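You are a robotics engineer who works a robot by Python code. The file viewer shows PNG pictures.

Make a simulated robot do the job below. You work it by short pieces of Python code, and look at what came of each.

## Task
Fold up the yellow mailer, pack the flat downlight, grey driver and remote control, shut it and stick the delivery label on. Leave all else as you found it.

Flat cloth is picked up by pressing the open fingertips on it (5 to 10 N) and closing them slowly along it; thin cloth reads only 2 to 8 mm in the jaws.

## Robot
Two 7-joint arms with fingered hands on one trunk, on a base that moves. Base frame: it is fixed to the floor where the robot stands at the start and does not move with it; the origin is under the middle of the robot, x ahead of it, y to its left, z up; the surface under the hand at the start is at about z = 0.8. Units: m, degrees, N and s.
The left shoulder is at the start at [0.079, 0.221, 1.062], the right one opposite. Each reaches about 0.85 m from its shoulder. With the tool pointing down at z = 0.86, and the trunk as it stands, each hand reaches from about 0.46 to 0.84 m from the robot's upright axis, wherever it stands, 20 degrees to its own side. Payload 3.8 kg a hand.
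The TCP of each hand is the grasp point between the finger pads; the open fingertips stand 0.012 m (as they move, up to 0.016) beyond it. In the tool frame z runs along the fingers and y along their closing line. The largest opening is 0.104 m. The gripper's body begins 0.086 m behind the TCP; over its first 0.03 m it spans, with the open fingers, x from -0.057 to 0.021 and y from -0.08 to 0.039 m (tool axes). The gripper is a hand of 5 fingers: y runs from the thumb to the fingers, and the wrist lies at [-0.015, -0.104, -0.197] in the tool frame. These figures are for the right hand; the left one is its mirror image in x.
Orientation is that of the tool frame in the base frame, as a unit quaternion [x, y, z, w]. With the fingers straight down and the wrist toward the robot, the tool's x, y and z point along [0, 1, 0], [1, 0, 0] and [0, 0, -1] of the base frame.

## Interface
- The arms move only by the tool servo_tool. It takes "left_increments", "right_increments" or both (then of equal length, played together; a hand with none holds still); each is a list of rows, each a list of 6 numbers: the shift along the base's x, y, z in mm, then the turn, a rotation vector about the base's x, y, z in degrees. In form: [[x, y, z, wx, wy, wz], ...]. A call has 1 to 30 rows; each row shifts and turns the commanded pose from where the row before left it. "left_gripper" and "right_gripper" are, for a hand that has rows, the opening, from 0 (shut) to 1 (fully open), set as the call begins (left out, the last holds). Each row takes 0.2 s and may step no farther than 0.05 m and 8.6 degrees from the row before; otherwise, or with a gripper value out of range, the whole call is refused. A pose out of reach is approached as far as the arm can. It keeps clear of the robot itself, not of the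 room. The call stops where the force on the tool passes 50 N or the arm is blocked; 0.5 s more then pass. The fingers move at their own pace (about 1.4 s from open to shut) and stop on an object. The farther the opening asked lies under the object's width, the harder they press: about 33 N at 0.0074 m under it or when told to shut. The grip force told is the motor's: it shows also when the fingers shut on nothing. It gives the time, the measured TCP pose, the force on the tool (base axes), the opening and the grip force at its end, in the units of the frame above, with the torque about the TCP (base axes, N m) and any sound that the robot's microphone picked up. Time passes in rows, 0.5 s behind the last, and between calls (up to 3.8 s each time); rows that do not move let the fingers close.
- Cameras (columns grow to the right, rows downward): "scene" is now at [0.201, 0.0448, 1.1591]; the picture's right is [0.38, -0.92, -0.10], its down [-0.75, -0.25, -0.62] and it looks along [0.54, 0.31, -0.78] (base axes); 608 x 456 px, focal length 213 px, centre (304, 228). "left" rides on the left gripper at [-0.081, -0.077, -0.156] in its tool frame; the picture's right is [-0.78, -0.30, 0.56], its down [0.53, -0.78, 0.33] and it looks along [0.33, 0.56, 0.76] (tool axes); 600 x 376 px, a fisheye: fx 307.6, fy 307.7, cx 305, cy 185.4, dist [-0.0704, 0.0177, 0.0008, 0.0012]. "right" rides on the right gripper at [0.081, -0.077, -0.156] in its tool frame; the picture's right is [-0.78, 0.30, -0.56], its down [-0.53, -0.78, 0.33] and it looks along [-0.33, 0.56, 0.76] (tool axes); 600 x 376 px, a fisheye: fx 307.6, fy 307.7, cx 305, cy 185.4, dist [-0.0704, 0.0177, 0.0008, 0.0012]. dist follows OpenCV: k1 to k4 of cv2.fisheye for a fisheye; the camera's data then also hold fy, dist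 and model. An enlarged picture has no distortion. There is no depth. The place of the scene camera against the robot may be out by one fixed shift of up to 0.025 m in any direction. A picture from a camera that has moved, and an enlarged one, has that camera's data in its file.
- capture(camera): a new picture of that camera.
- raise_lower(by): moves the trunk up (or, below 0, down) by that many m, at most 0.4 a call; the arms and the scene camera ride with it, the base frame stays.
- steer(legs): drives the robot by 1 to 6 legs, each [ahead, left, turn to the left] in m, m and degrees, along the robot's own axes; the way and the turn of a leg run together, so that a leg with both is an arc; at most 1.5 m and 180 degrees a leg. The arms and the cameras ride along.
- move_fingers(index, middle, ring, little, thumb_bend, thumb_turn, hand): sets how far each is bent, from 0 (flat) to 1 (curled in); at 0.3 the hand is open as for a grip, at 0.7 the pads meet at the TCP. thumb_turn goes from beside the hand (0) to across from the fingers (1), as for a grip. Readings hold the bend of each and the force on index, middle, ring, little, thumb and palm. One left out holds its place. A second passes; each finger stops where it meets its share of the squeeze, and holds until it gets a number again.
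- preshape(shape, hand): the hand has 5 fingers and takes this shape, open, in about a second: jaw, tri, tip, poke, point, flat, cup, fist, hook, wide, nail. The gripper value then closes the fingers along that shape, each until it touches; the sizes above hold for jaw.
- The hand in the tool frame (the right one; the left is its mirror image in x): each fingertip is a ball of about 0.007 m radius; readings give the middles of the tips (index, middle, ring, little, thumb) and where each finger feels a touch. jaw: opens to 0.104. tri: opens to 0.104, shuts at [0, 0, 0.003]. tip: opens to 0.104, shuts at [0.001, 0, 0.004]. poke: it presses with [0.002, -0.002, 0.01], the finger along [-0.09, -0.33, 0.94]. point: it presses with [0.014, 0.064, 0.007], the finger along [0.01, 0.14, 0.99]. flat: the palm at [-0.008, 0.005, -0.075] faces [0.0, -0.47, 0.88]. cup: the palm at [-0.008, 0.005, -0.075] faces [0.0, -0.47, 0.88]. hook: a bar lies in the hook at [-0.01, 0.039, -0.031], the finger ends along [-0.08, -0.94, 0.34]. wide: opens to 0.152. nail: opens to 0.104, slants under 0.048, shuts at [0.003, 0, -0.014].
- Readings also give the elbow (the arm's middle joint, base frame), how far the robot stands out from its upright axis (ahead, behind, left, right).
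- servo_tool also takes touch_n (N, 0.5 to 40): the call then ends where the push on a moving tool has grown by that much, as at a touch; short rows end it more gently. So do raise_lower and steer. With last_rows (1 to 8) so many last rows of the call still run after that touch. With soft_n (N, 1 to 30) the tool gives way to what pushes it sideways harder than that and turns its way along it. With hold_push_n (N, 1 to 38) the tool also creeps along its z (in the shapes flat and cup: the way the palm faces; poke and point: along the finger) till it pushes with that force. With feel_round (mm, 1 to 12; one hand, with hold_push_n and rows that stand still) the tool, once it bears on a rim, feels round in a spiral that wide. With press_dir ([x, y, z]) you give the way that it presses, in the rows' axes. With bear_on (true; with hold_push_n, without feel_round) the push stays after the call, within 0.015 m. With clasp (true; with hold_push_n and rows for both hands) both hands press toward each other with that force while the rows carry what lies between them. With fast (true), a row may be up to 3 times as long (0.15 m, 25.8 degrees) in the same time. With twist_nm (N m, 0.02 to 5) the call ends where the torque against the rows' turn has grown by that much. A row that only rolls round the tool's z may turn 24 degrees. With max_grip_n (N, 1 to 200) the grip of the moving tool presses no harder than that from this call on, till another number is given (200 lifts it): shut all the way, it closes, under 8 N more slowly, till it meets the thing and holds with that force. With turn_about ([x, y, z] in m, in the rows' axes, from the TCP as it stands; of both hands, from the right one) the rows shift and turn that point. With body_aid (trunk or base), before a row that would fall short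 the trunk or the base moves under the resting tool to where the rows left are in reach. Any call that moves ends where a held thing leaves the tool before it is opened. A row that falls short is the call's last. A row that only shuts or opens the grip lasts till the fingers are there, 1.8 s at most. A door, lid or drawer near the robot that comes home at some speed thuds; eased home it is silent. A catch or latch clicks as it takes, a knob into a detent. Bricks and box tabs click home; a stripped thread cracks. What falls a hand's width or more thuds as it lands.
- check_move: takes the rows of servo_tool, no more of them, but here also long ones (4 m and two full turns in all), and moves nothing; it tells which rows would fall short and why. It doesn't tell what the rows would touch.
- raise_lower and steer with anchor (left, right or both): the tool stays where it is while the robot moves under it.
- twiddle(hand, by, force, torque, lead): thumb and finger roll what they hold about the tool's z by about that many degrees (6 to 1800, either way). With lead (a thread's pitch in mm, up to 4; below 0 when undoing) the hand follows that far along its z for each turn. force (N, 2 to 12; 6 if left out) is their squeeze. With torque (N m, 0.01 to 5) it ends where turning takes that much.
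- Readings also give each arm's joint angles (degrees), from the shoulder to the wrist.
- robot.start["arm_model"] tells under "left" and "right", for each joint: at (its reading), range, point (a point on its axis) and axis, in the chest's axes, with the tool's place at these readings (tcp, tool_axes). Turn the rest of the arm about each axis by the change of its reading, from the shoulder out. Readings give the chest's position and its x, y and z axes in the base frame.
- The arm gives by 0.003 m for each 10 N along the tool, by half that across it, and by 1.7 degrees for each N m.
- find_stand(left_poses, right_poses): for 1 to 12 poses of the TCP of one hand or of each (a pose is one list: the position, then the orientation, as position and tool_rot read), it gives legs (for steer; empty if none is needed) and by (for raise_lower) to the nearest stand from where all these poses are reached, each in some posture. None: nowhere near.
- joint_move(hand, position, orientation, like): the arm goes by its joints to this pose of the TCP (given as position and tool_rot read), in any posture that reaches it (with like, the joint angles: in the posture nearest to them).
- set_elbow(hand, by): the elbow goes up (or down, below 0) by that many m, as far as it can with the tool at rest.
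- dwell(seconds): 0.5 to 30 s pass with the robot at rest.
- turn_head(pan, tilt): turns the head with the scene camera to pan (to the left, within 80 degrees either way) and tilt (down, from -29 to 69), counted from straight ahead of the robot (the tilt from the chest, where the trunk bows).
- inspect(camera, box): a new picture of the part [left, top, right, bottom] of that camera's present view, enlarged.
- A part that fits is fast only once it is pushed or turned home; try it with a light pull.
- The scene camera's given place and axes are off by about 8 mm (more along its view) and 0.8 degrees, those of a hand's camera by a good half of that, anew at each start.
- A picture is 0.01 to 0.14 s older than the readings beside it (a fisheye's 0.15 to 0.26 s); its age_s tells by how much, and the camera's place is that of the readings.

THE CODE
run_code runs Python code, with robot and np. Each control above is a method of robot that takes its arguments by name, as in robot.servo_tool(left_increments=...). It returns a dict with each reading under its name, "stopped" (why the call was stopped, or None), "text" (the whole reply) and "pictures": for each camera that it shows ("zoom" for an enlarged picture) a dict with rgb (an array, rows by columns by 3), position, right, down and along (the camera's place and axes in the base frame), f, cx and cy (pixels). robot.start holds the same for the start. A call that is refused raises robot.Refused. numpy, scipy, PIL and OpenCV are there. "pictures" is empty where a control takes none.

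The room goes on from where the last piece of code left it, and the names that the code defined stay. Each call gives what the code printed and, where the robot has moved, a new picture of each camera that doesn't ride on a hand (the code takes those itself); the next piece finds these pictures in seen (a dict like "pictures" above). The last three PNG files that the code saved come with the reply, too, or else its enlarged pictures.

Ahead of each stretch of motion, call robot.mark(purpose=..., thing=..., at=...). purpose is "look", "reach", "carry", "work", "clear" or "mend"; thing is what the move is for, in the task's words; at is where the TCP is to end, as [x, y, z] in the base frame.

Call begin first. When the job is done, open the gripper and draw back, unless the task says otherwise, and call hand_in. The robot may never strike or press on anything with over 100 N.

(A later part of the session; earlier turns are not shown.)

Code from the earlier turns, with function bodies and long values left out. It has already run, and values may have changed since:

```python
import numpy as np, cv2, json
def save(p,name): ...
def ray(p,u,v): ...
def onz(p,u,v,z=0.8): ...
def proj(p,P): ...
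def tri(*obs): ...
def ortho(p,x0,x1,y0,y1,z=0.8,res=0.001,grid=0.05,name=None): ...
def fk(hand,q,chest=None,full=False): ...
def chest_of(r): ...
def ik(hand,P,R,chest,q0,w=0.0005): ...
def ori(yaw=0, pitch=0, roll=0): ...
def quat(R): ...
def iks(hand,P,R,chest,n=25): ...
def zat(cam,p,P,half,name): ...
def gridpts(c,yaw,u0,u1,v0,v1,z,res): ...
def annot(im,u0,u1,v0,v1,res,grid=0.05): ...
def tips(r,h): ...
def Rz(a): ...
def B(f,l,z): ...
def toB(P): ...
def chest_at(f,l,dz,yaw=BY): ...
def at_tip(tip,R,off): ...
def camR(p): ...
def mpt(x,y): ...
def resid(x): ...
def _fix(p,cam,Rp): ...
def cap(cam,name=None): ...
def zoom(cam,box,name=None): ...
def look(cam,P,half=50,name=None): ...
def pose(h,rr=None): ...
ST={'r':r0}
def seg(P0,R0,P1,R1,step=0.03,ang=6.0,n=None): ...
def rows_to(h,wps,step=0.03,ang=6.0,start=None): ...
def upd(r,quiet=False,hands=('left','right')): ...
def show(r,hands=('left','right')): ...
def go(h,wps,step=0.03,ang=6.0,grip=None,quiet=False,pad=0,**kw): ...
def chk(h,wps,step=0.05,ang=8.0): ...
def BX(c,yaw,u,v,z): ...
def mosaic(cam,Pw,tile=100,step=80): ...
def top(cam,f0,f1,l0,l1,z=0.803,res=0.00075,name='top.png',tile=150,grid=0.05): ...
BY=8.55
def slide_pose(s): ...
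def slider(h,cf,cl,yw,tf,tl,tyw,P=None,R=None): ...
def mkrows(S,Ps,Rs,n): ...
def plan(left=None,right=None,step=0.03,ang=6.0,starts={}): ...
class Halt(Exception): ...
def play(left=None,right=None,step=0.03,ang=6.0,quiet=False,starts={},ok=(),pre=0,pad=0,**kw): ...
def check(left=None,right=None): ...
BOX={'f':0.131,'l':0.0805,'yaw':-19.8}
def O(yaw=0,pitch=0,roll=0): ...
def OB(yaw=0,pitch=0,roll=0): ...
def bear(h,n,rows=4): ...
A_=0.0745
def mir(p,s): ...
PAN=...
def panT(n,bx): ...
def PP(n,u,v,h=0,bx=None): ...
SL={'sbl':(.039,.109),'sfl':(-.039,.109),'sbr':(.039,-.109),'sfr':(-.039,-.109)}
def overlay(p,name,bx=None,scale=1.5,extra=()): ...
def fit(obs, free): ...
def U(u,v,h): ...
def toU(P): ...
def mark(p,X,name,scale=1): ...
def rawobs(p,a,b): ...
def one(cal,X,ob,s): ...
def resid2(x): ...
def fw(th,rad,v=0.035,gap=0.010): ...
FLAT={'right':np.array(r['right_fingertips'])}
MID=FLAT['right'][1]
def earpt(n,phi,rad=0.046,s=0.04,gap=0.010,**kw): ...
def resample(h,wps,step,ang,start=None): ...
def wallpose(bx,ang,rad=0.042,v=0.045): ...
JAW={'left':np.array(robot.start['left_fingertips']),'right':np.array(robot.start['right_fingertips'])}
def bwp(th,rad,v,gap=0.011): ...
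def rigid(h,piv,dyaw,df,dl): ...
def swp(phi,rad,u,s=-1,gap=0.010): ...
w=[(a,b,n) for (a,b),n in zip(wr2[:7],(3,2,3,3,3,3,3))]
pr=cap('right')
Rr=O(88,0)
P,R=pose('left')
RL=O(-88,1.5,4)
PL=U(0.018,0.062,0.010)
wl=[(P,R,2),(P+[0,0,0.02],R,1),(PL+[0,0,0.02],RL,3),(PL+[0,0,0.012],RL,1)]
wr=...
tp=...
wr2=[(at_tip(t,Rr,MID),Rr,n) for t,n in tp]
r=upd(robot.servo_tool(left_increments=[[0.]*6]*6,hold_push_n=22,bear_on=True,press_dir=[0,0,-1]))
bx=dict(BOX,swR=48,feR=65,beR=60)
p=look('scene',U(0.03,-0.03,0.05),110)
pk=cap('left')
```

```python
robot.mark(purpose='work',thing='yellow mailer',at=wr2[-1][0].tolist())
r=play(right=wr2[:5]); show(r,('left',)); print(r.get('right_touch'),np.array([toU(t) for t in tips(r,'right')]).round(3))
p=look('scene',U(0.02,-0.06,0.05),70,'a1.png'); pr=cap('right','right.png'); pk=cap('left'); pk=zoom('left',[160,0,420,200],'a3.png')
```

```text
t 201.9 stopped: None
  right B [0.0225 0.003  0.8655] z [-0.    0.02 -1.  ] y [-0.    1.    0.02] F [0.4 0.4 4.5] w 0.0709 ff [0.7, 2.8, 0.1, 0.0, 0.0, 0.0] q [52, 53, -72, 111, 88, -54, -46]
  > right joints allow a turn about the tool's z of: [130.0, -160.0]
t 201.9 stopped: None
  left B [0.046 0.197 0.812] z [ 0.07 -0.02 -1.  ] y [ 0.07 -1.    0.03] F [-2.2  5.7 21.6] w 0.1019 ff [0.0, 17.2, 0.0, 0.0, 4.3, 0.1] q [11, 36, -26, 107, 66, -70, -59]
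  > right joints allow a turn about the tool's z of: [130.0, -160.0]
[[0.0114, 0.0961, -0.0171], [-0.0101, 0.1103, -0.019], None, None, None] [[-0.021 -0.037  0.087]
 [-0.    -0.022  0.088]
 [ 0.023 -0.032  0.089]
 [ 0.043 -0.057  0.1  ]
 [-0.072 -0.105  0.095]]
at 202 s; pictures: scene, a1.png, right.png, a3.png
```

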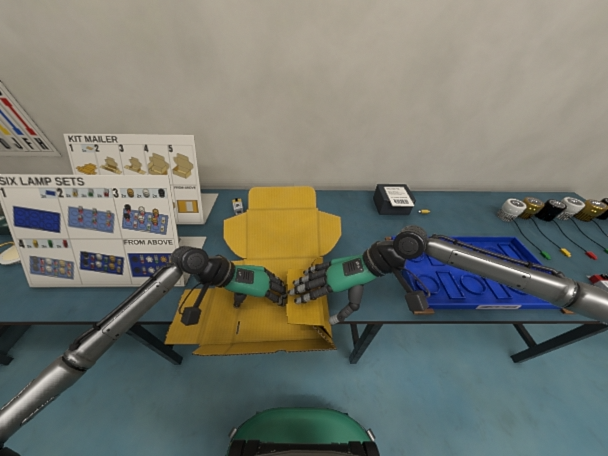

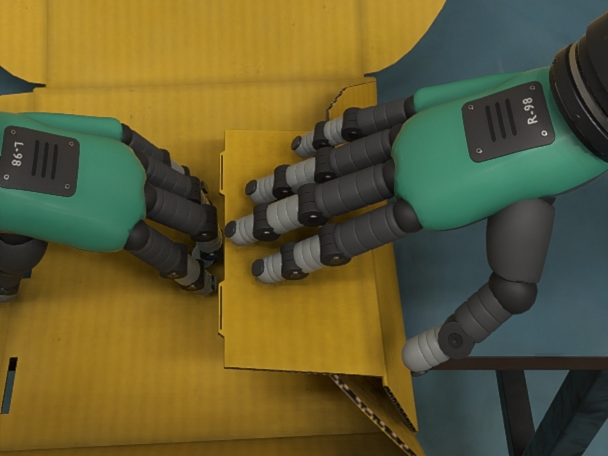

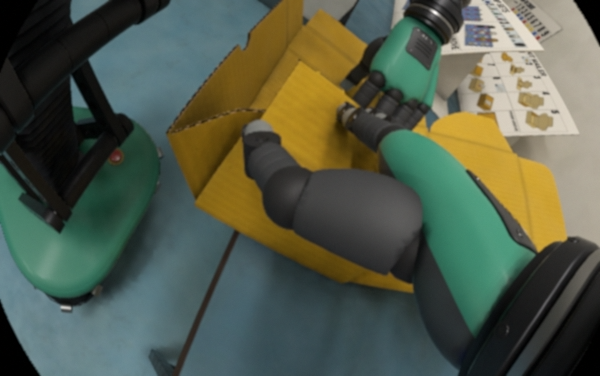

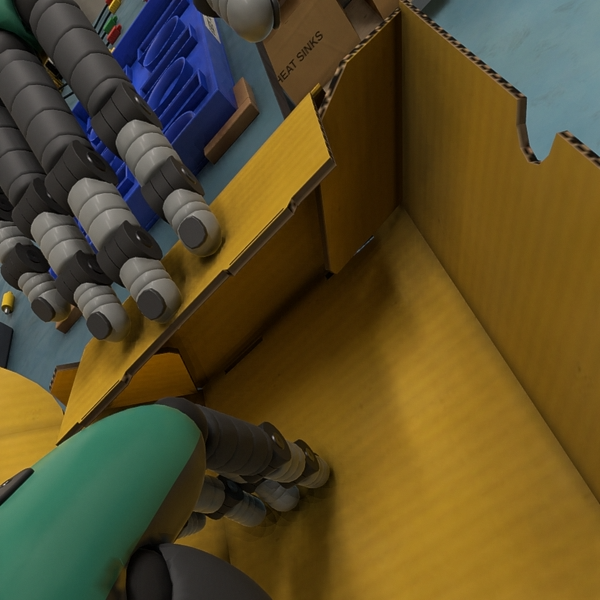

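```python
tp=[(U(0.003,-0.04,0.115),2),(U(0.003,-0.10,0.15),2),(U(0.0,-0.175,0.15),2)]
w=[(at_tip(t,Rr,MID),Rr,n) for t,n in tp]
robot.mark(purpose='clear',thing='yellow mailer',at=w[-1][0].tolist())
r=play(right=w); show(r,('left',))
p=look('scene',U(0.03,-0.04,0.05),90,'a1.png'); pr=cap('right','right.png'); pk=cap('left'); pk=zoom('left',[130,0,430,220],'a3.png')
```

```text
t 204.3 stopped: None
  right B [ 0.0297 -0.1511  0.9324] z [-0.   -0.01 -1.  ] y [-0.    1.   -0.01] F [ 0.3 -0.   0. ] w 0.071 ff [0.0, 0.0, 0.1, 0.0, 0.0, 0.0] q [52, 74, -61, 112, 109, -65, -65]
  > right joints allow a turn about the tool's z of: [190.0, -140.0]
t 204.3 stopped: None
  left B [0.0474 0.1959 0.813 ] z [ 0.07 -0.01 -1.  ] y [ 0.07 -1.    0.02] F [-0.7  2.9 20.3] w 0.0923 ff [0.0, 13.3, 0.0, 0.0, 7.0, 0.1] q [11, 36, -27, 107, 65, -71, -58]
  > right joints allow a turn about the tool's z of: [190.0, -140.0]
at 206 s; pictures: scene, a1.png, right.png, a3.png
```

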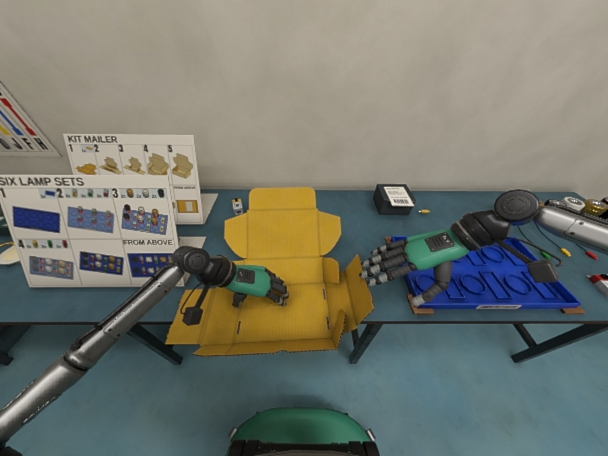

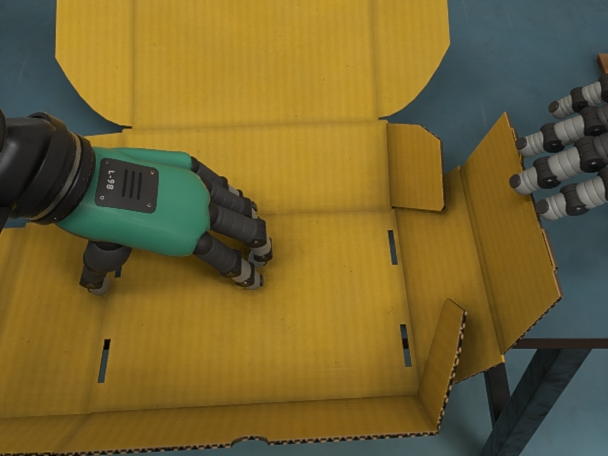

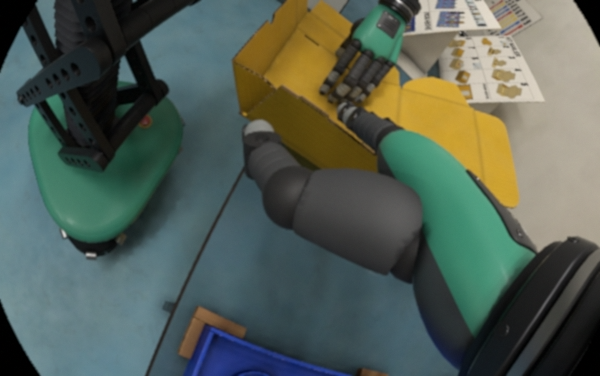

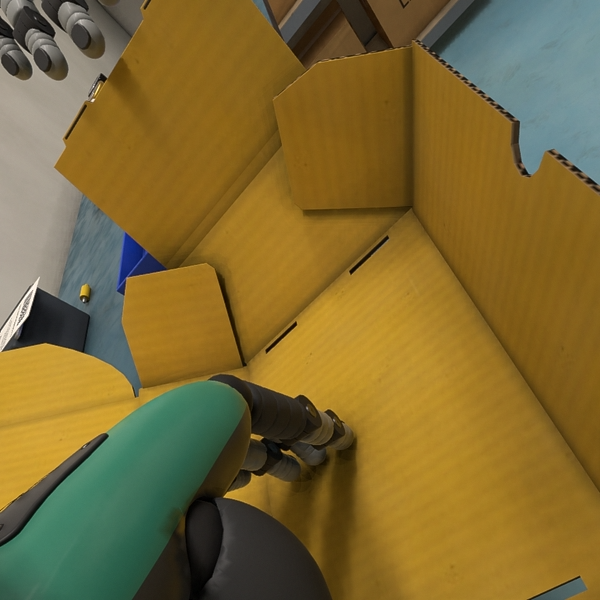

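```python
BOX.update(swR=50,stR=15,iwR=15,feR=60,beR=55,fw=56,bw=42)
fit([(p,'base',.039,-.109,392.5,247),(p,'base',-.039,-.109,406,345),(p,'base',-.039,.109,104,361),(p,'bw',.148,-.113,388,121),(p,'dfR',.212,-.17,450,42),(p,'dfL',.212,.17,55,57),(p,'fw',-.149,-.113,437,432),(p,'feR',-.131,-.1825,466,311),(p,'feR',-.0775,-.179,446,298),(p,'beR',.0775,-.179,441,212),(p,'beR',.131,-.1825,442,140),(p,'iwR',.068,-.27,505,113),(p,'iwR',-.068,-.27,561,296),(p,'swR',-.0755,-.192,504,362),(p,'swR',.0755,-.192,459,166),
(pk,'iwR',.068,-.27,55,167),(pk,'feR',-.0775,-.179,303,209),(pk,'feR',-.131,-.1825,274,98),(pk,'fw',-.149,-.113,412,41),(pk,'beR',.0775,-.179,215,268),(pk,'beR',.131,-.1825,127,278),(pk,'base',.039,-.109,281,337),(pk,'base',-.039,-.109,369,255)],['f','l','yaw','bw','lid','fw','feR','beR','swR','stR','iwR'])
overlay(p,'a1.png'); overlay(pk,'a2.png')
```

```text
{'f': 0.0321, 'l': 0.1334, 'yaw': 2.3, 'bw': 37.4, 'lid': 1.3, 'fw': 57.0, 'feR': 67.7, 'beR': 60.8, 'swR': 50.7, 'stR': -7.0, 'iwR': 33.2} res mm [0.9 1.4 1.3 1.1 1.6 0.9 0.6 1.  2.7 1.4 1.  0.4 0.9 0.9 1.5 0.8 1.6 1.2 1.7 1.4 2.2 0.7 0.6]
at 206 s; pictures: a1.png, a2.png
```

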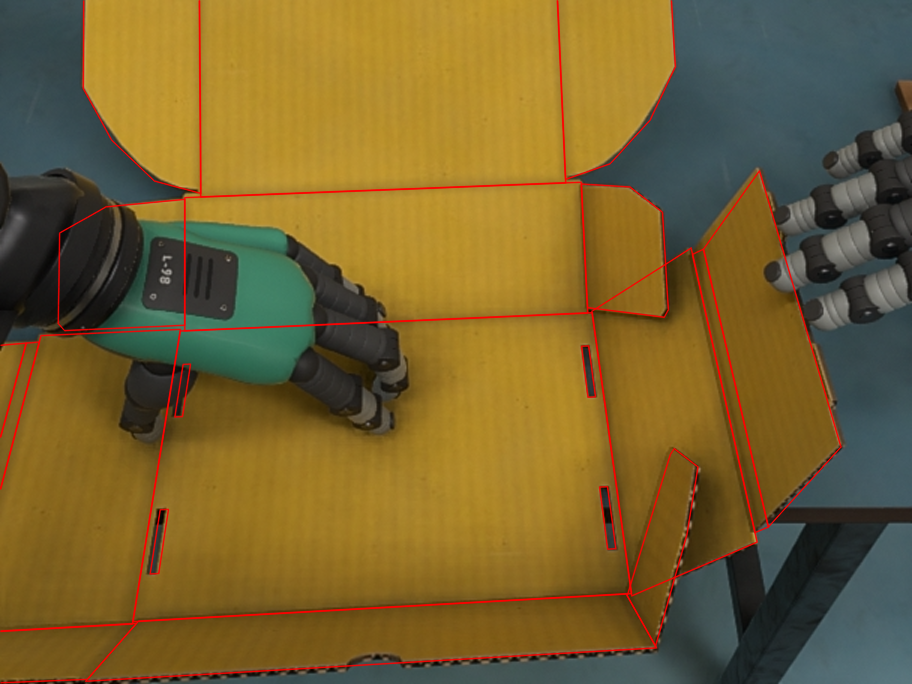

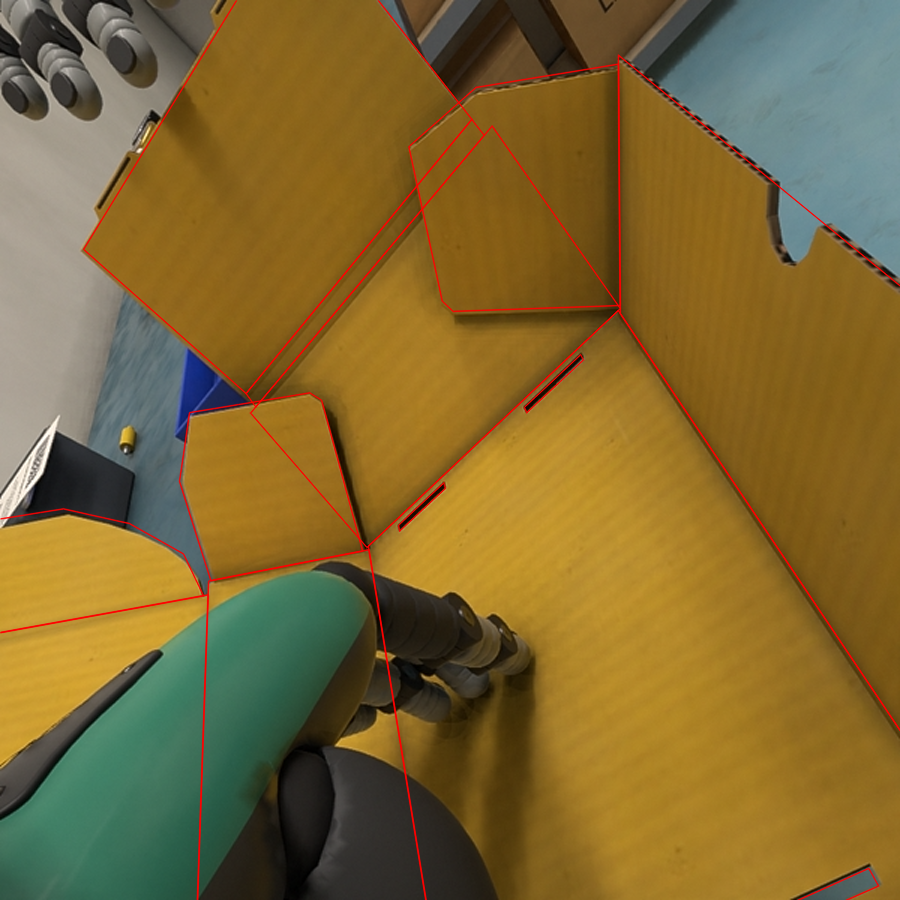

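```python
BOX.update(stR=13,iwR=13,swR=50)
def lidhook(th,pitch=5,v=0.02,half=0.044,depth=0.033):
    a=np.radians(th); E=np.array([A_+0.2865*np.cos(a),v,0.2865*np.sin(a)]); R_=O(0,pitch)
    return U(*E)+R_@np.array([0,0.011-half,depth-0.004]),R_
h0=lidhook(37.5,half=0.040)
wl=[(pose('left')[0]+[0,0,0.05],pose('left')[1]),(U(0.06,0.055,0.13),O(-55,3)),(U(0.18,0.035,0.205),O(-12,5)),(h0[0]+[0,0,0.055],h0[1]),h0]
wl2=[lidhook(a,pt) for a,pt in ((45,5),(55,6),(65,7),(75,8),(85,8),(91,8))]
RR=O(62,0.8,-3); PR=U(0.0,-0.025,0.010); print(np.array([toU(PR+RR@t) for t in JAW['right']]).round(3))
wr=[(U(0.0,-0.20,0.175),O(80,0)),(U(0.0,-0.06,0.17),O(66,0)),(PR+[0,0,0.05],RR),(PR+[0,0,0.004],RR)]
check(wl,wr); check(wl+wl2+[(U(A_,0.02,0.25),O(0,5))],None)
```

```text
[[ 0.023  0.029  0.008]
 [ 0.038  0.023  0.007]
 [ 0.053  0.015  0.012]
 [ 0.063  0.005  0.032]
 [-0.027 -0.078  0.007]]
every row is in reach
every row is in reach
at 208 s; pictures: scene
```

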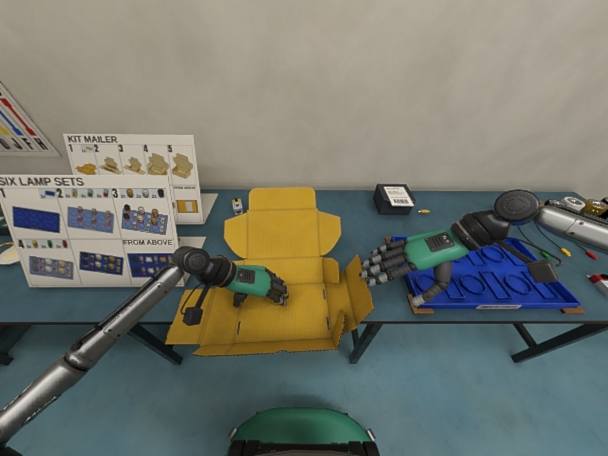

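```python
RR=O(72,0.8,-3); PR=U(-0.004,-0.025,0.010)
robot.mark(purpose='reach',thing='yellow mailer',at=PR.tolist())
r=upd(robot.preshape(shape='jaw',hand='right'),True)
P,R=pose('left')
wl=[(P+[0,0,0.06],R),(U(0.06,0.06,0.135),O(-55,3)),(U(0.18,0.035,0.208),O(-12,5)),(h0[0]+[0,0,0.058],h0[1])]
wr=[(U(0.0,-0.23,0.178),O(84,0)),(U(-0.002,-0.06,0.175),O(75,0)),(PR+[0,0,0.06],RR),(PR+[0,0,0.004],RR)]
check(wl,wr)
r=play(left=wl,right=wr,step=0.03,ang=7,left_gripper=0.66)
r=upd(robot.servo_tool(right_increments=[[0.]*6]*5,hold_push_n=12,bear_on=True,press_dir=[0,0,-1]))
p=look('scene',U(0.1,0,0.08),130); overlay(p,'a1.png',extra=tips(r,'left')); pk=cap('left'); overlay(pk,'a2.png',extra=tips(r,'left'))
```

```text
every row is in reach
t 213.3 stopped: None
  left B [0.3037 0.1681 0.9922] z [ 0.06 -0.01 -1.  ] y [1.   0.04 0.06] F [-0.2 -0.2 -0.3] w 0.0687 ff [0.1, 0.1, 0.1, 0.0, 0.1, 0.0] q [53, 12, -34, 80, 14, -82, 34]
  right B [0.0307 0.111  0.8135] z [ 0.05  0.01 -1.  ] y [0.27 0.96 0.02] F [0.9 0.2 0. ] w 0.104 ff [0.0, 0.0, 0.0, 0.0, 0.0, 0.0] q [51, 36, -82, 107, 54, -45, -6]
  > left joints allow a turn about the tool's z of: [90.0, -80.0]
  > right joints allow a turn about the tool's z of: [130.0, -180.0]
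t 214.5 stopped: None
  left B [0.3031 0.1684 0.9926] z [ 0.06 -0.01 -1.  ] y [1.   0.04 0.06] F [-0.3 -0.1  0.4] w 0.0687 ff [0.0, 0.0, 0.0, 0.1, 0.0, 0.0] q [52, 12, -34, 80, 14, -82, 34]
  right B [0.0292 0.112  0.8112] z [ 0.06  0.01 -1.  ] y [0.27 0.96 0.03] F [-1.6 -1.6 13.7] w 0.1012 ff [0.0, 7.2, 0.1, 0.1, 5.2, 0.0] q [51, 36, -82, 107, 53, -44, -7]
  > right joints allow a turn about the tool's z of: [140.0, -180.0]
at 214 s; pictures: scene, a1.png, a2.png
```

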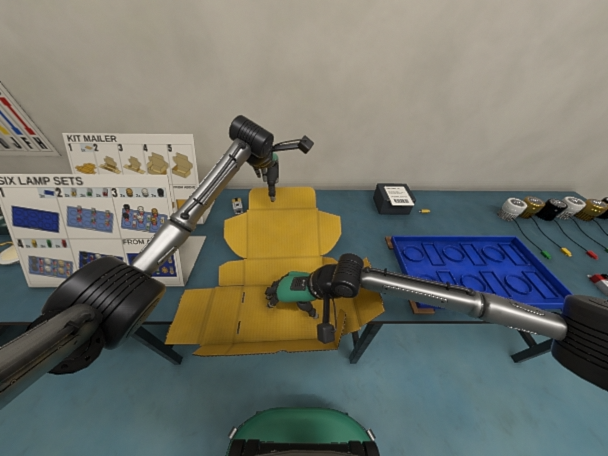

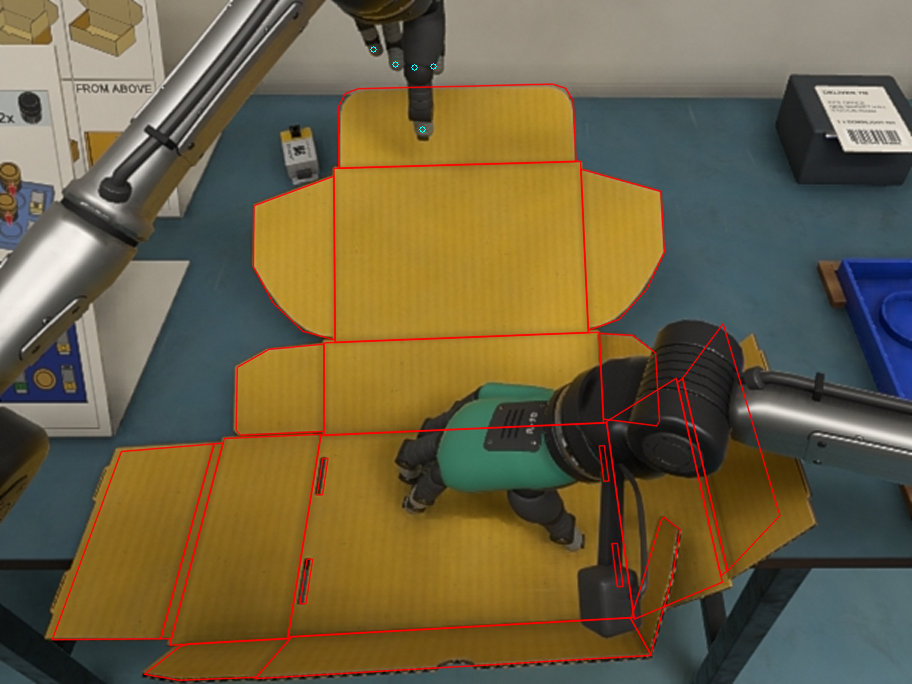

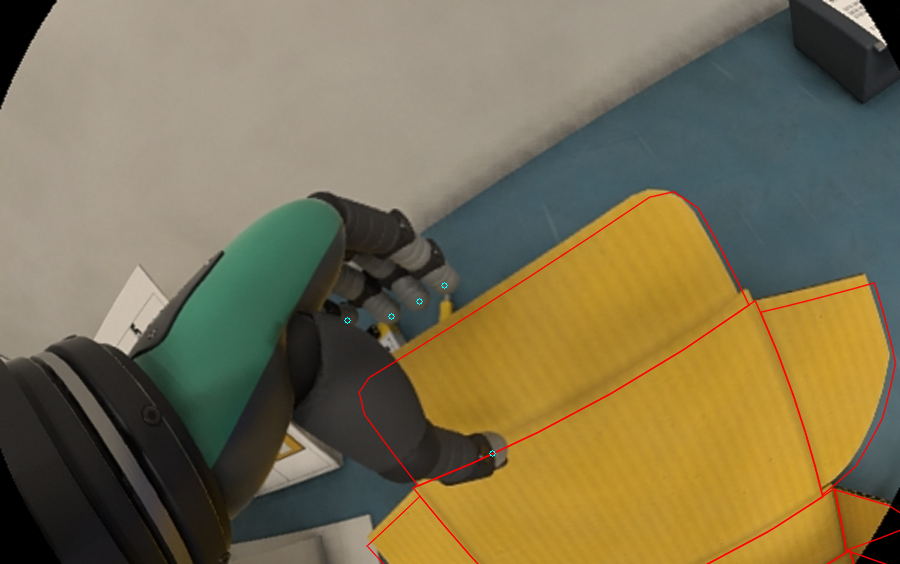

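```python
d=Rz(BY+BOX['yaw'])@np.array([1,0,0.])
wl=[(h0[0]+d*0.006+[0,0,0.03],h0[1],2),(h0[0]+d*0.006,h0[1],2)]+[(*lidhook(a,pt,half=0.041),2) for a,pt in ((45,5),(55,6),(65,7),(75,7),(84,6),(90,5))]
robot.mark(purpose='work',thing='yellow mailer',at=wl[-1][0].tolist())
r=play(left=wl); show(r,('right',)); print(r.get('left_touch'),np.array([toU(t) for t in tips(r,'left')]).round(3))
bx=dict(BOX,bw=90,lid=0,beR=85)
p=look('scene',U(0.03,-0.03,0.10),130); overlay(p,'a1.png',bx); pr=cap('right'); overlay(pr,'a2.png',bx); pk=cap('left'); overlay(pk,'a3.png',bx)
```

```text
t 218.8 stopped: None
  left B [0.0791 0.1561 1.0585] z [ 0.09  0.   -1.  ] y [1.   0.04 0.09] F [-0.4  0.7  0.5] w 0.0683 ff [0.0, 0.1, 0.0, 0.7, 0.0, 0.0] q [41, 25, -41, 134, 16, -115, 53]
  > left joints allow a turn about the tool's z of: [250.0, 0.0]
t 218.8 stopped: None
  right B [0.0299 0.1127 0.8135] z [ 0.06  0.01 -1.  ] y [0.27 0.96 0.02] F [-0.9 -2.3 13.5] w 0.0951 ff [0.0, 7.0, 0.0, 0.0, 5.7, 0.0] q [51, 36, -82, 107, 54, -44, -7]
  > left joints allow a turn about the tool's z of: [250.0, 0.0]
[None, None, None, [0.0428, 0.0263, -0.0291], None] [[0.09  0.015 0.255]
 [0.091 0.031 0.254]
 [0.09  0.047 0.258]
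 [0.081 0.062 0.269]
 [0.007 0.021 0.248]]
at 221 s; pictures: scene, a1.png, a2.png, a3.png
```

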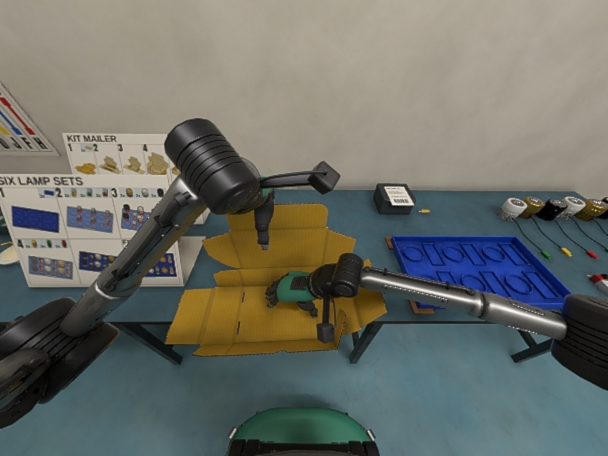

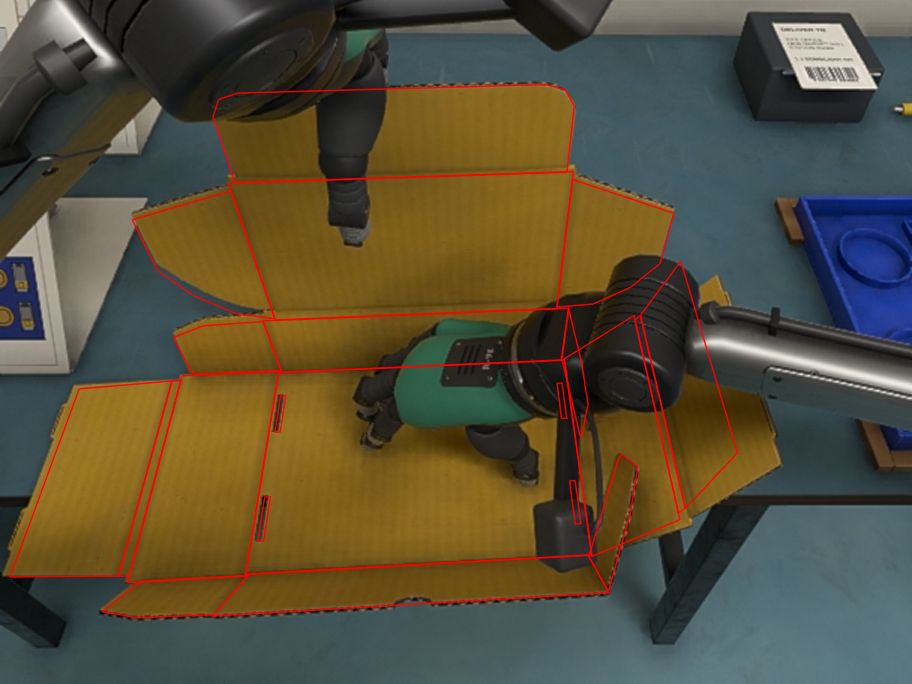

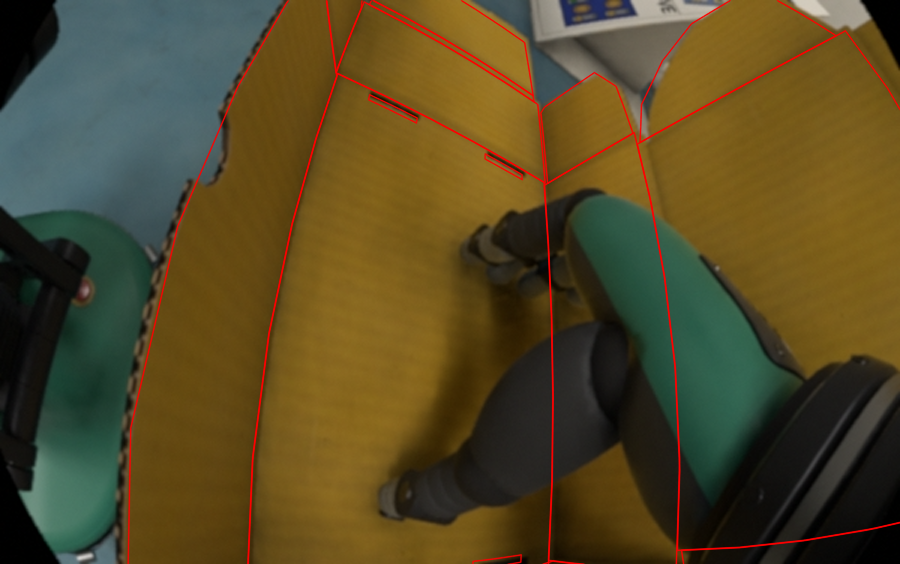

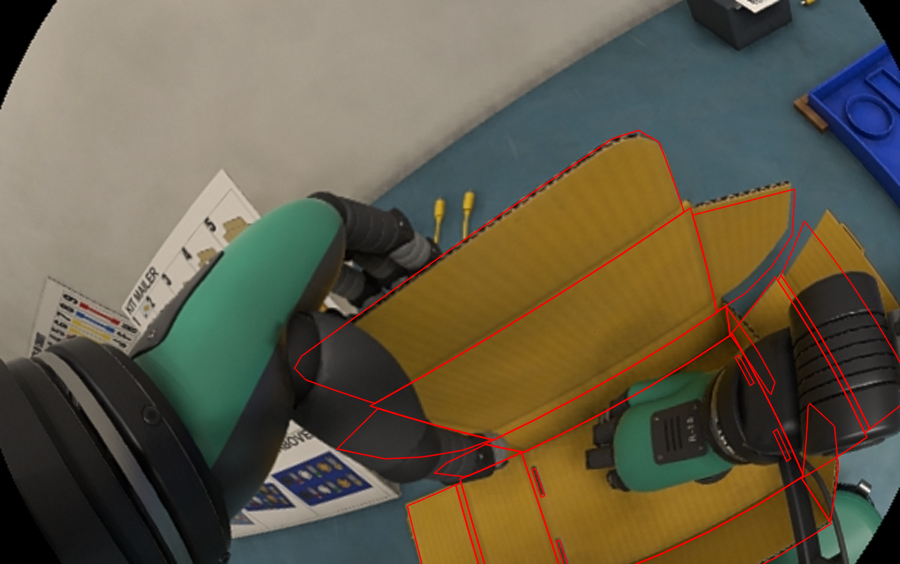

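```python
print(BOX)
ps=cap('scene','s.png'); pl=cap('left','l.png'); pr=cap('right','r.png')
```

```text
{'f': 0.03206495667808699, 'l': 0.13343951682638475, 'yaw': 2.284635532998448, 'base': 0.0, 'fw': 56.97205286462339, 'bw': 37.3737863353456, 'lid': 1.268144301424605, 'tuck': 0.0, 'feL': 0.0, 'beL': 0.0, 'swL': 0, 'stL': 0.0, 'iwL': 0.0, 'dfL': 0.0, 'feR': 67.71028768757733, 'beR': 60.80568840371541, 'swR': 50, 'stR': 13, 'iwR': 13, 'dfR': 9.085246948639462, 'dz': 0, 'tu': 0, 'tv': 0}
at 223 s; pictures: s.png, l.png, r.png
```

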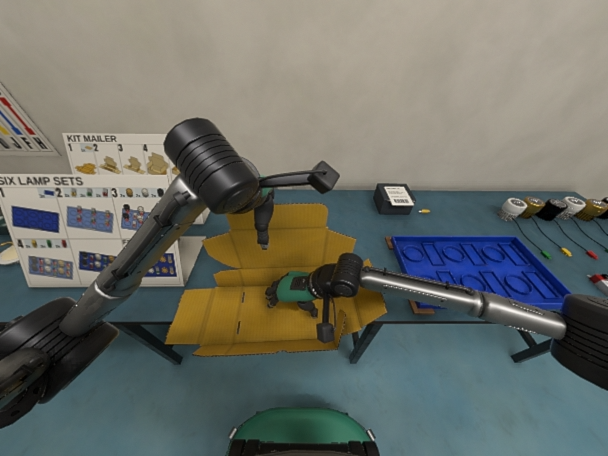

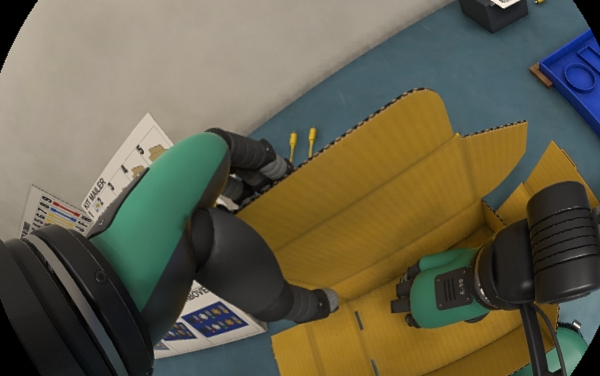

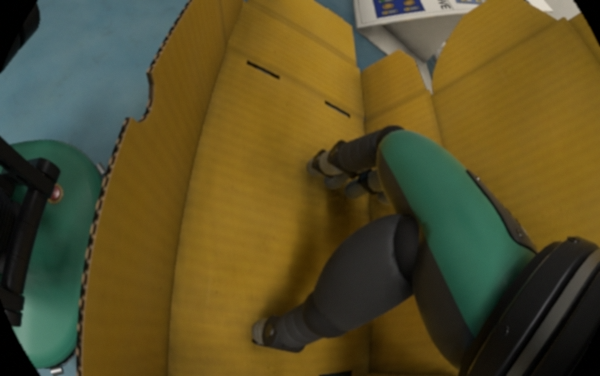

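```python
print(PAN); print(SL)
r=ST['r']; show(r)
for h in ('left','right'): print(h, toU(pose(h)[0]).round(4), toU(tips(r,h)).round(3))
print(JAW, FLAT)
print({k:(v['range'] if isinstance(v,dict) and 'range' in v else v) for k,v in robot.start['arm_model']['left'].items()} if isinstance(robot.start['arm_model']['left'],dict) else robot.start['arm_model']['left'])
```

```text
{'base': (None, None, None, [(-0.0745, 0.1155), (0.0745, 0.1155), (0.0745, -0.1155), (-0.0745, -0.1155)]), 'fw': ('base', (-0.0745, 0), (0, 1, 0), [(-0.0745, 0.113), (-0.149, 0.113), (-0.149, -0.113), (-0.0745, -0.113)]), 'bw': ('base', (0.0745, 0), (0, -1, 0), [(0.0745, 0.113), (0.148, 0.113), (0.148, -0.113), (0.0745, -0.113)]), 'lid': ('bw', (0.148, 0), (0, -1, 0), [(0.148, 0.104), (0.2927, 0.104), (0.2927, -0.104), (0.148, -0.104)]), 'tuck': ('lid', (0.2927, 0), (0, -1, 0), [(0.2927, 0.1), (0.345, 0.1), (0.357, 0.094), (0.361, 0.083), (0.361, -0.083), (0.357, -0.094), (0.345, -0.1), (0.2927, -0.1)]), 'feL': ('fw', (0, 0.113), (1, 0, 0), [(-0.0775, 0.113), (-0.0775, 0.179), (-0.0815, 0.1825), (-0.131, 0.1825), (-0.1445, 0.157), (-0.147, 0.113)]), 'beL': ('bw', (0, 0.113), (1, 0, 0), [(0.0775, 0.113), (0.0775, 0.179), (0.0815, 0.1825), (0.131, 0.1825), (0.1445, 0.157), (0.147, 0.113)]), 'swL': ('base', (0, 0.1155), (1, 0, 0), [(-0.0755, 0.1155), (-0.0755, 0.192), (0.0755, 0.192), (0.0755, 0.1155)]), 'stL': ('swL', (0, 0.192), (1, 0, 0), [(-0.0715, 0.192), (-0.0712, 0.199), (0.0712, 0.199), (0.0715, 0.192)]), 'iwL': ('stL', (0, 0.199), (1, 0, 0), [(-0.0712, 0.199), (-0.068, 0.27), (0.068, 0.27), (0.0712, 0.199)]), 'dfL': ('lid', (0, 0.104), (1, 0, 0), [(0.15, 0.104), (0.158, 0.13), (0.182, 0.154), (0.212, 0.17), (0.263, 0.17), (0.286, 0.104)]), 'feR': ('fw', (0, -0.113), (-1, 0, 0), [(-0.0775, -0.113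), (-0.0775, -0.179), (-0.0815, -0.1825), (-0.131, -0.1825), (-0.1445, -0.157), (-0.147, -0.113)]), 'beR': ('bw', (0, -0.113), (-1, 0, 0), [(0.0775, -0.113), (0.0775, -0.179), (0.0815, -0.1825), (0.131, -0.1825), (0.1445, -0.157), (0.147, -0.113)]), 'swR': ('base', (0, -0.1155), (-1, 0, 0), [(-0.0755, -0.1155), (-0.0755, -0.192), (0.0755, -0.192), (0.0755, -0.1155)]), 'stR': ('swR', (0, -0.192), (-1, 0, 0), [(-0.0715, -0.192), (-0.0712, -0.199), (0.0712, -0.199), (0.0715, -0.192)]), 'iwR': ('stR', (0, -0.199), (-1, 0, 0), [(-0.0712, -0.199), (-0.068, -0.27), (0.068, -0.27), (0.0712, -0.199)]), 'dfR': ('lid', (0, -0.104), (-1, 0, 0), [(0.15, -0.104), (0.158, -0.13), (0.182, -0.154), (0.212, -0.17), (0.263, -0.17), (0.286, -0.104)])}
{'sbl': (0.039, 0.109), 'sfl': (-0.039, 0.109), 'sbr': (0.039, -0.109), 'sfr': (-0.039, -0.109)}
t 218.8 stopped: None
  left B [0.0791 0.1561 1.0585] z [ 0.09  0.   -1.  ] y [1.   0.04 0.09] F [-0.4  0.7  0.5] w 0.0683 ff [0.0, 0.1, 0.0, 0.7, 0.0, 0.0] q [41, 25, -41, 134, 16, -115, 53]
  right B [0.0299 0.1127 0.8135] z [ 0.06  0.01 -1.  ] y [0.27 0.96 0.02] F [-0.9 -2.3 13.5] w 0.0951 ff [0.0, 7.0, 0.0, 0.0, 5.7, 0.0] q [51, 36, -82, 107, 54, -44, -7]
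  > left joints allow a turn about the tool's z of: [250.0, 0.0]
left [0.0479 0.0207 0.2553] [[0.09  0.015 0.255]
 [0.091 0.031 0.254]
 [0.09  0.047 0.258]
 [0.081 0.062 0.269]
 [0.007 0.021 0.248]]
right [-0.0029 -0.0207  0.0103] [[ 0.009  0.037  0.008]
 [ 0.027  0.032  0.009]
 [ 0.041  0.027  0.012]
 [ 0.054  0.019  0.033]
 [-0.021 -0.076  0.007]]
{'left': array([[-0.0064,  0.0579,  0.0031],
       [ 0.011 ,  0.0583,  0.0041],
       [ 0.0278,  0.0596,  0.0007],
       [ 0.043 ,  0.0567, -0.0187],
       [-0.0004, -0.0594,  0.002 ]]), 'right': array([[ 0.0057,  0.0587,  0.0026],
       [-0.0108,  0.0599,  0.004 ],
       [-0.0279,  0.0599,  0.0002],
       [-0.0428,  0.0568, -0.019 ],
       [-0.0005, -0.0593,  0.0022]])} {'right': array([[ 0.0119,  0.0963, -0.0243],
       [-0.0111,  0.1057, -0.0195],
       [-0.0322,  0.0982, -0.0245],
       [-0.0551,  0.0765, -0.0355],
       [ 0.0527,  0.0515, -0.0477]]), 'left': array([[-0.0119,  0.0963, -0.0243],
       [ 0.0111,  0.1057, -0.0195],
       [ 0.0322,  0.0982, -0.0245],
       [ 0.0551,  0.0765, -0.0355],
       [-0.0527,  0.0515, -0.0477]])}
{'at': [5.11, 75.65, 68.71, 125.37, 94.53, -113.49, 23.95], 'range': [[-66.0, 170.0], [-23.0, 147.0], [-147.0, 147.0], [2.0, 144.0], [-164.0, 164.0], [-115.0, 115.0], [-172.0, 172.0]], 'point': [[0.0397, 0.1519, 0.0002], [0.0397, 0.221, 0.0002], [0.0416, 0.3058, -0.0214], [0.0544, 0.5107, -0.0443], [0.0825, 0.4989, 0.0604], [0.1308, 0.4158, 0.2617], [0.1735, 0.4158, 0.2271]], 'axis': [[0.0, -1.0, -0.0001], [0.996, 0.0, 0.0892], [-0.0221, -0.9688, 0.2467], [0.9594, -0.0899, -0.2672], [-0.2164, 0.3726, -0.9024], [-0.2559, -0.9136, -0.3159], [-0.7778, 0.0005, 0.6285]], 'slides': [False, False, False, False, False, False, False], 'tcp': [0.28, 0.4007, 0.0957], 'tool_axes': [[0.0009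, 1.0, 0.0002], [0.97, -0.0009, 0.243], [0.243, 0.0, -0.97]]}
at 223 s; pictures: none, as the robot has not moved
```

```python
b=dict(BOX); b.update(bw=86,lid=4,tuck=1,swR=45)
overlay(pl,'ol.png',b,2); overlay(pr,'or.png',b,2)
z=look('scene',U(0,0,0.1),110); overlay(z,'os.png',b,1.6)
```

```text
at 226 s; pictures: ol.png, or.png, os.png
```

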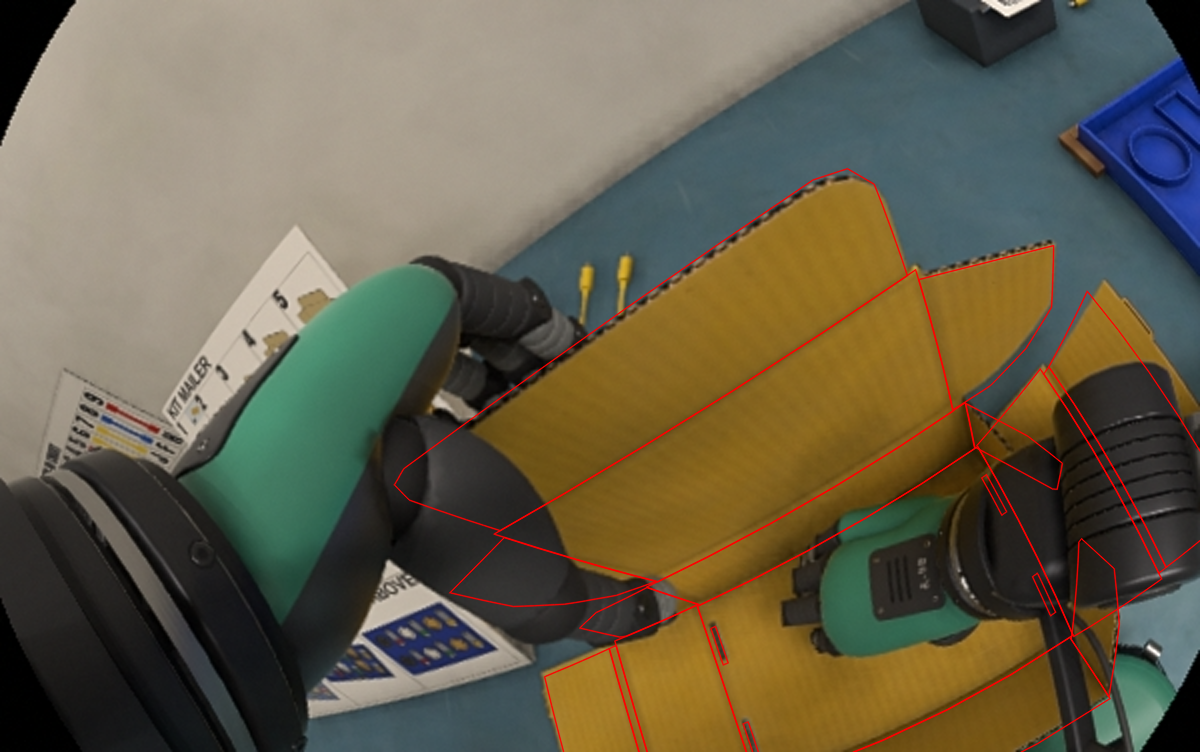

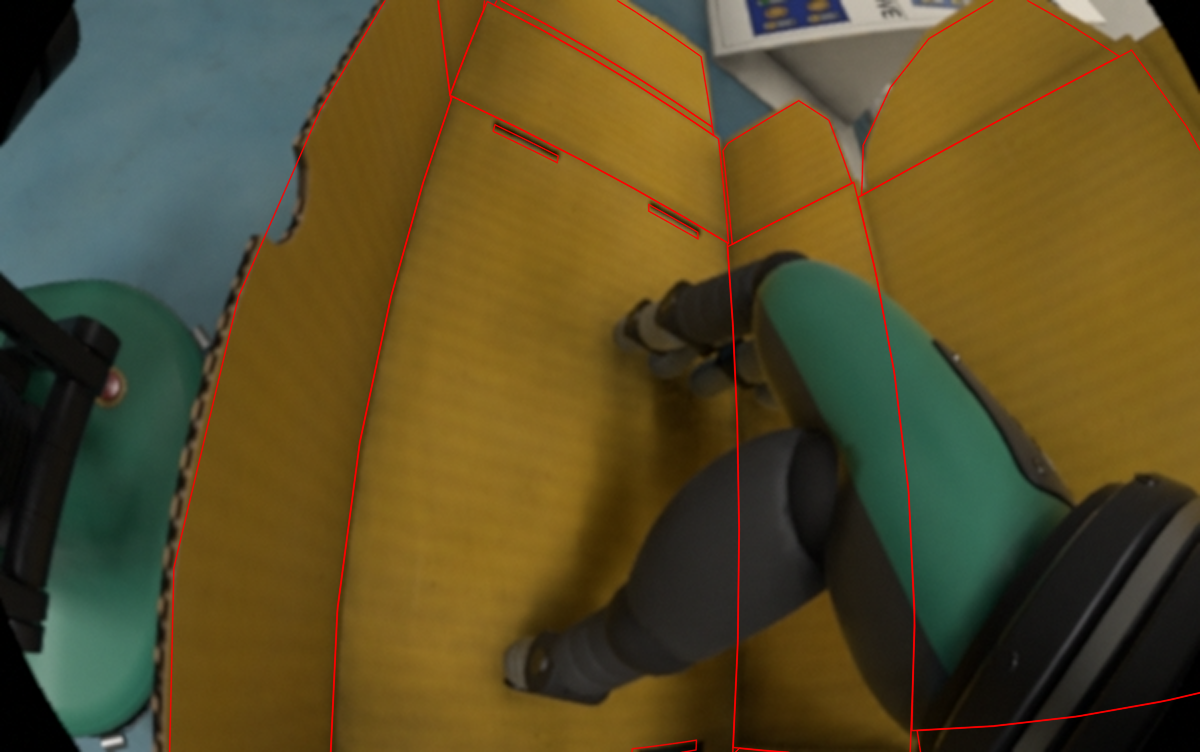

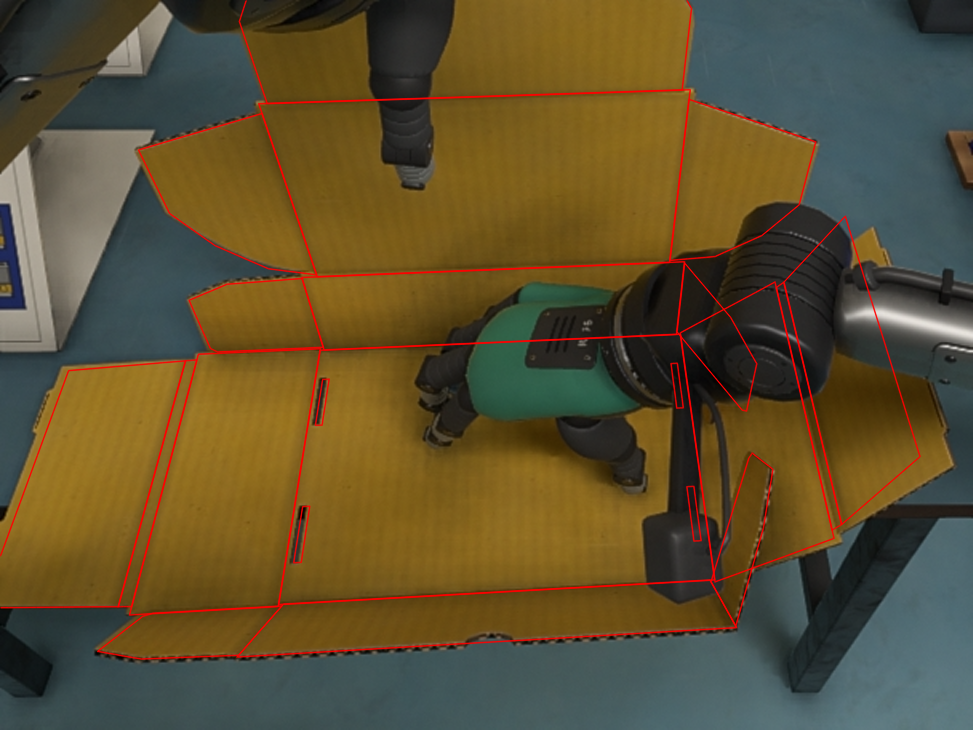

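```python
BOX.update(bw=86,lid=4,tuck=1,swR=45,stR=5,iwR=5)
fit([(z,'iwR',-0.068,-0.27,954/1.6,466/1.6),(z,'iwR',0.068,-0.27,872/1.6,229/1.6),(z,'swR',-0.0755,-0.192,840/1.6,544/1.6),(pl,'iwR',0.068,-0.27,1104/2,282/2),(pl,'swR',0.0755,-0.192,1043/2,365/2)],['swR','stR','iwR'])
zz=look('left',U(0.05,-0.12,0.06),60,'z1.png')
check(left=[(U(0.068,0.02,0.25),O(0,5))])
check(left=[(U(0.068,0.02,0.25),O(0,10))])
```

```text
{'swR': 39.6, 'stR': -3.4, 'iwR': 24.0} res mm [0.9 0.9 1.6 1.7 1.3]
every row is in reach
every row is in reach
at 228 s; pictures: scene, z1.png
```

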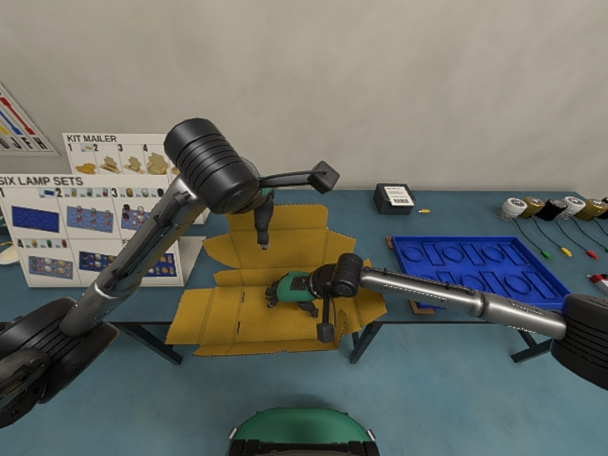

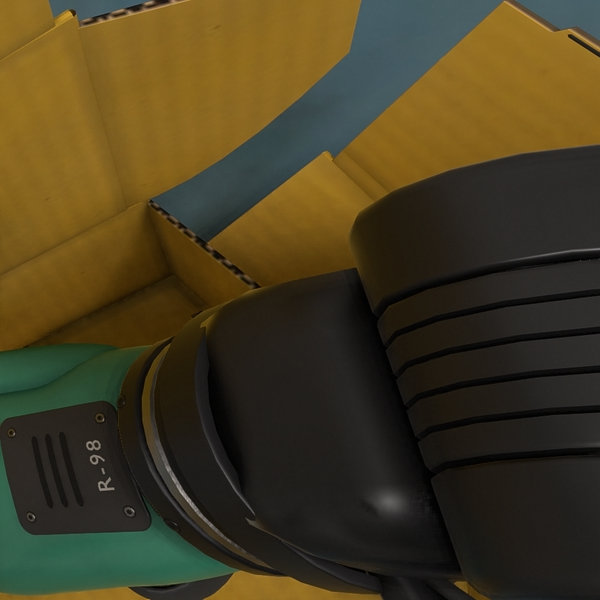

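```python
P=U(0.100,0.02,0.251)
robot.mark(purpose='work',thing='yellow mailer: hold its back wall up by the tuck flap',at=P.tolist())
r=play(left=[(P,O(0,3),6)],left_gripper=0.0,max_grip_n=25,pad=2)
r=upd(robot.servo_tool(left_increments=[[0.]*6]*6,hold_push_n=5,bear_on=True,press_dir=[0,0,-1]))
print(toU(pose('left')[0]).round(4), toU(tips(r,'left')).round(3))
pl=cap('left'); pr=cap('right')
b=dict(BOX); b.update(bw=81,lid=4,tuck=1)
overlay(pl,'ol.png',b,1.6); overlay(pr,'or.png',b,1.6)
```

```text
t 230.7 stopped: None
  left B [0.1319 0.156  1.0543] z [ 0.06  0.   -1.  ] y [1.   0.04 0.06] F [ 0.9 -0.   0.1] w 0.0165 ff [0.7, 0.0, 0.0, 0.0, 0.0, 0.0] q [45, 23, -39, 122, 18, -109, 49]
  > left joints allow a turn about the tool's z of: [230.0, -10.0]
t 232.5 stopped: None
  left B [0.1323 0.1582 1.0455] z [ 0.05  0.   -1.  ] y [1.   0.04 0.05] F [1.3 2.9 6.5] w 0.0077 ff [16.2, 1.8, 2.9, 0.1, 20.1, 0.0] q [44, 23, -39, 122, 17, -108, 49]
  right B [0.03   0.1128 0.8135] z [ 0.06  0.01 -1.  ] y [0.27 0.96 0.03] F [-0.4 -1.3 12.5] w 0.0939 ff [0.0, 7.1, 0.1, 0.0, 4.9, 0.0] q [51, 36, -82, 107, 53, -44, -7]
  > left joints allow a turn about the tool's z of: [230.0, -10.0]
[0.1012 0.0207 0.2423] [[0.112 0.012 0.238]
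 [0.113 0.031 0.242]
 [0.112 0.048 0.243]
 [0.136 0.063 0.257]
 [0.101 0.019 0.241]]
at 233 s; pictures: scene, ol.png, or.png
```

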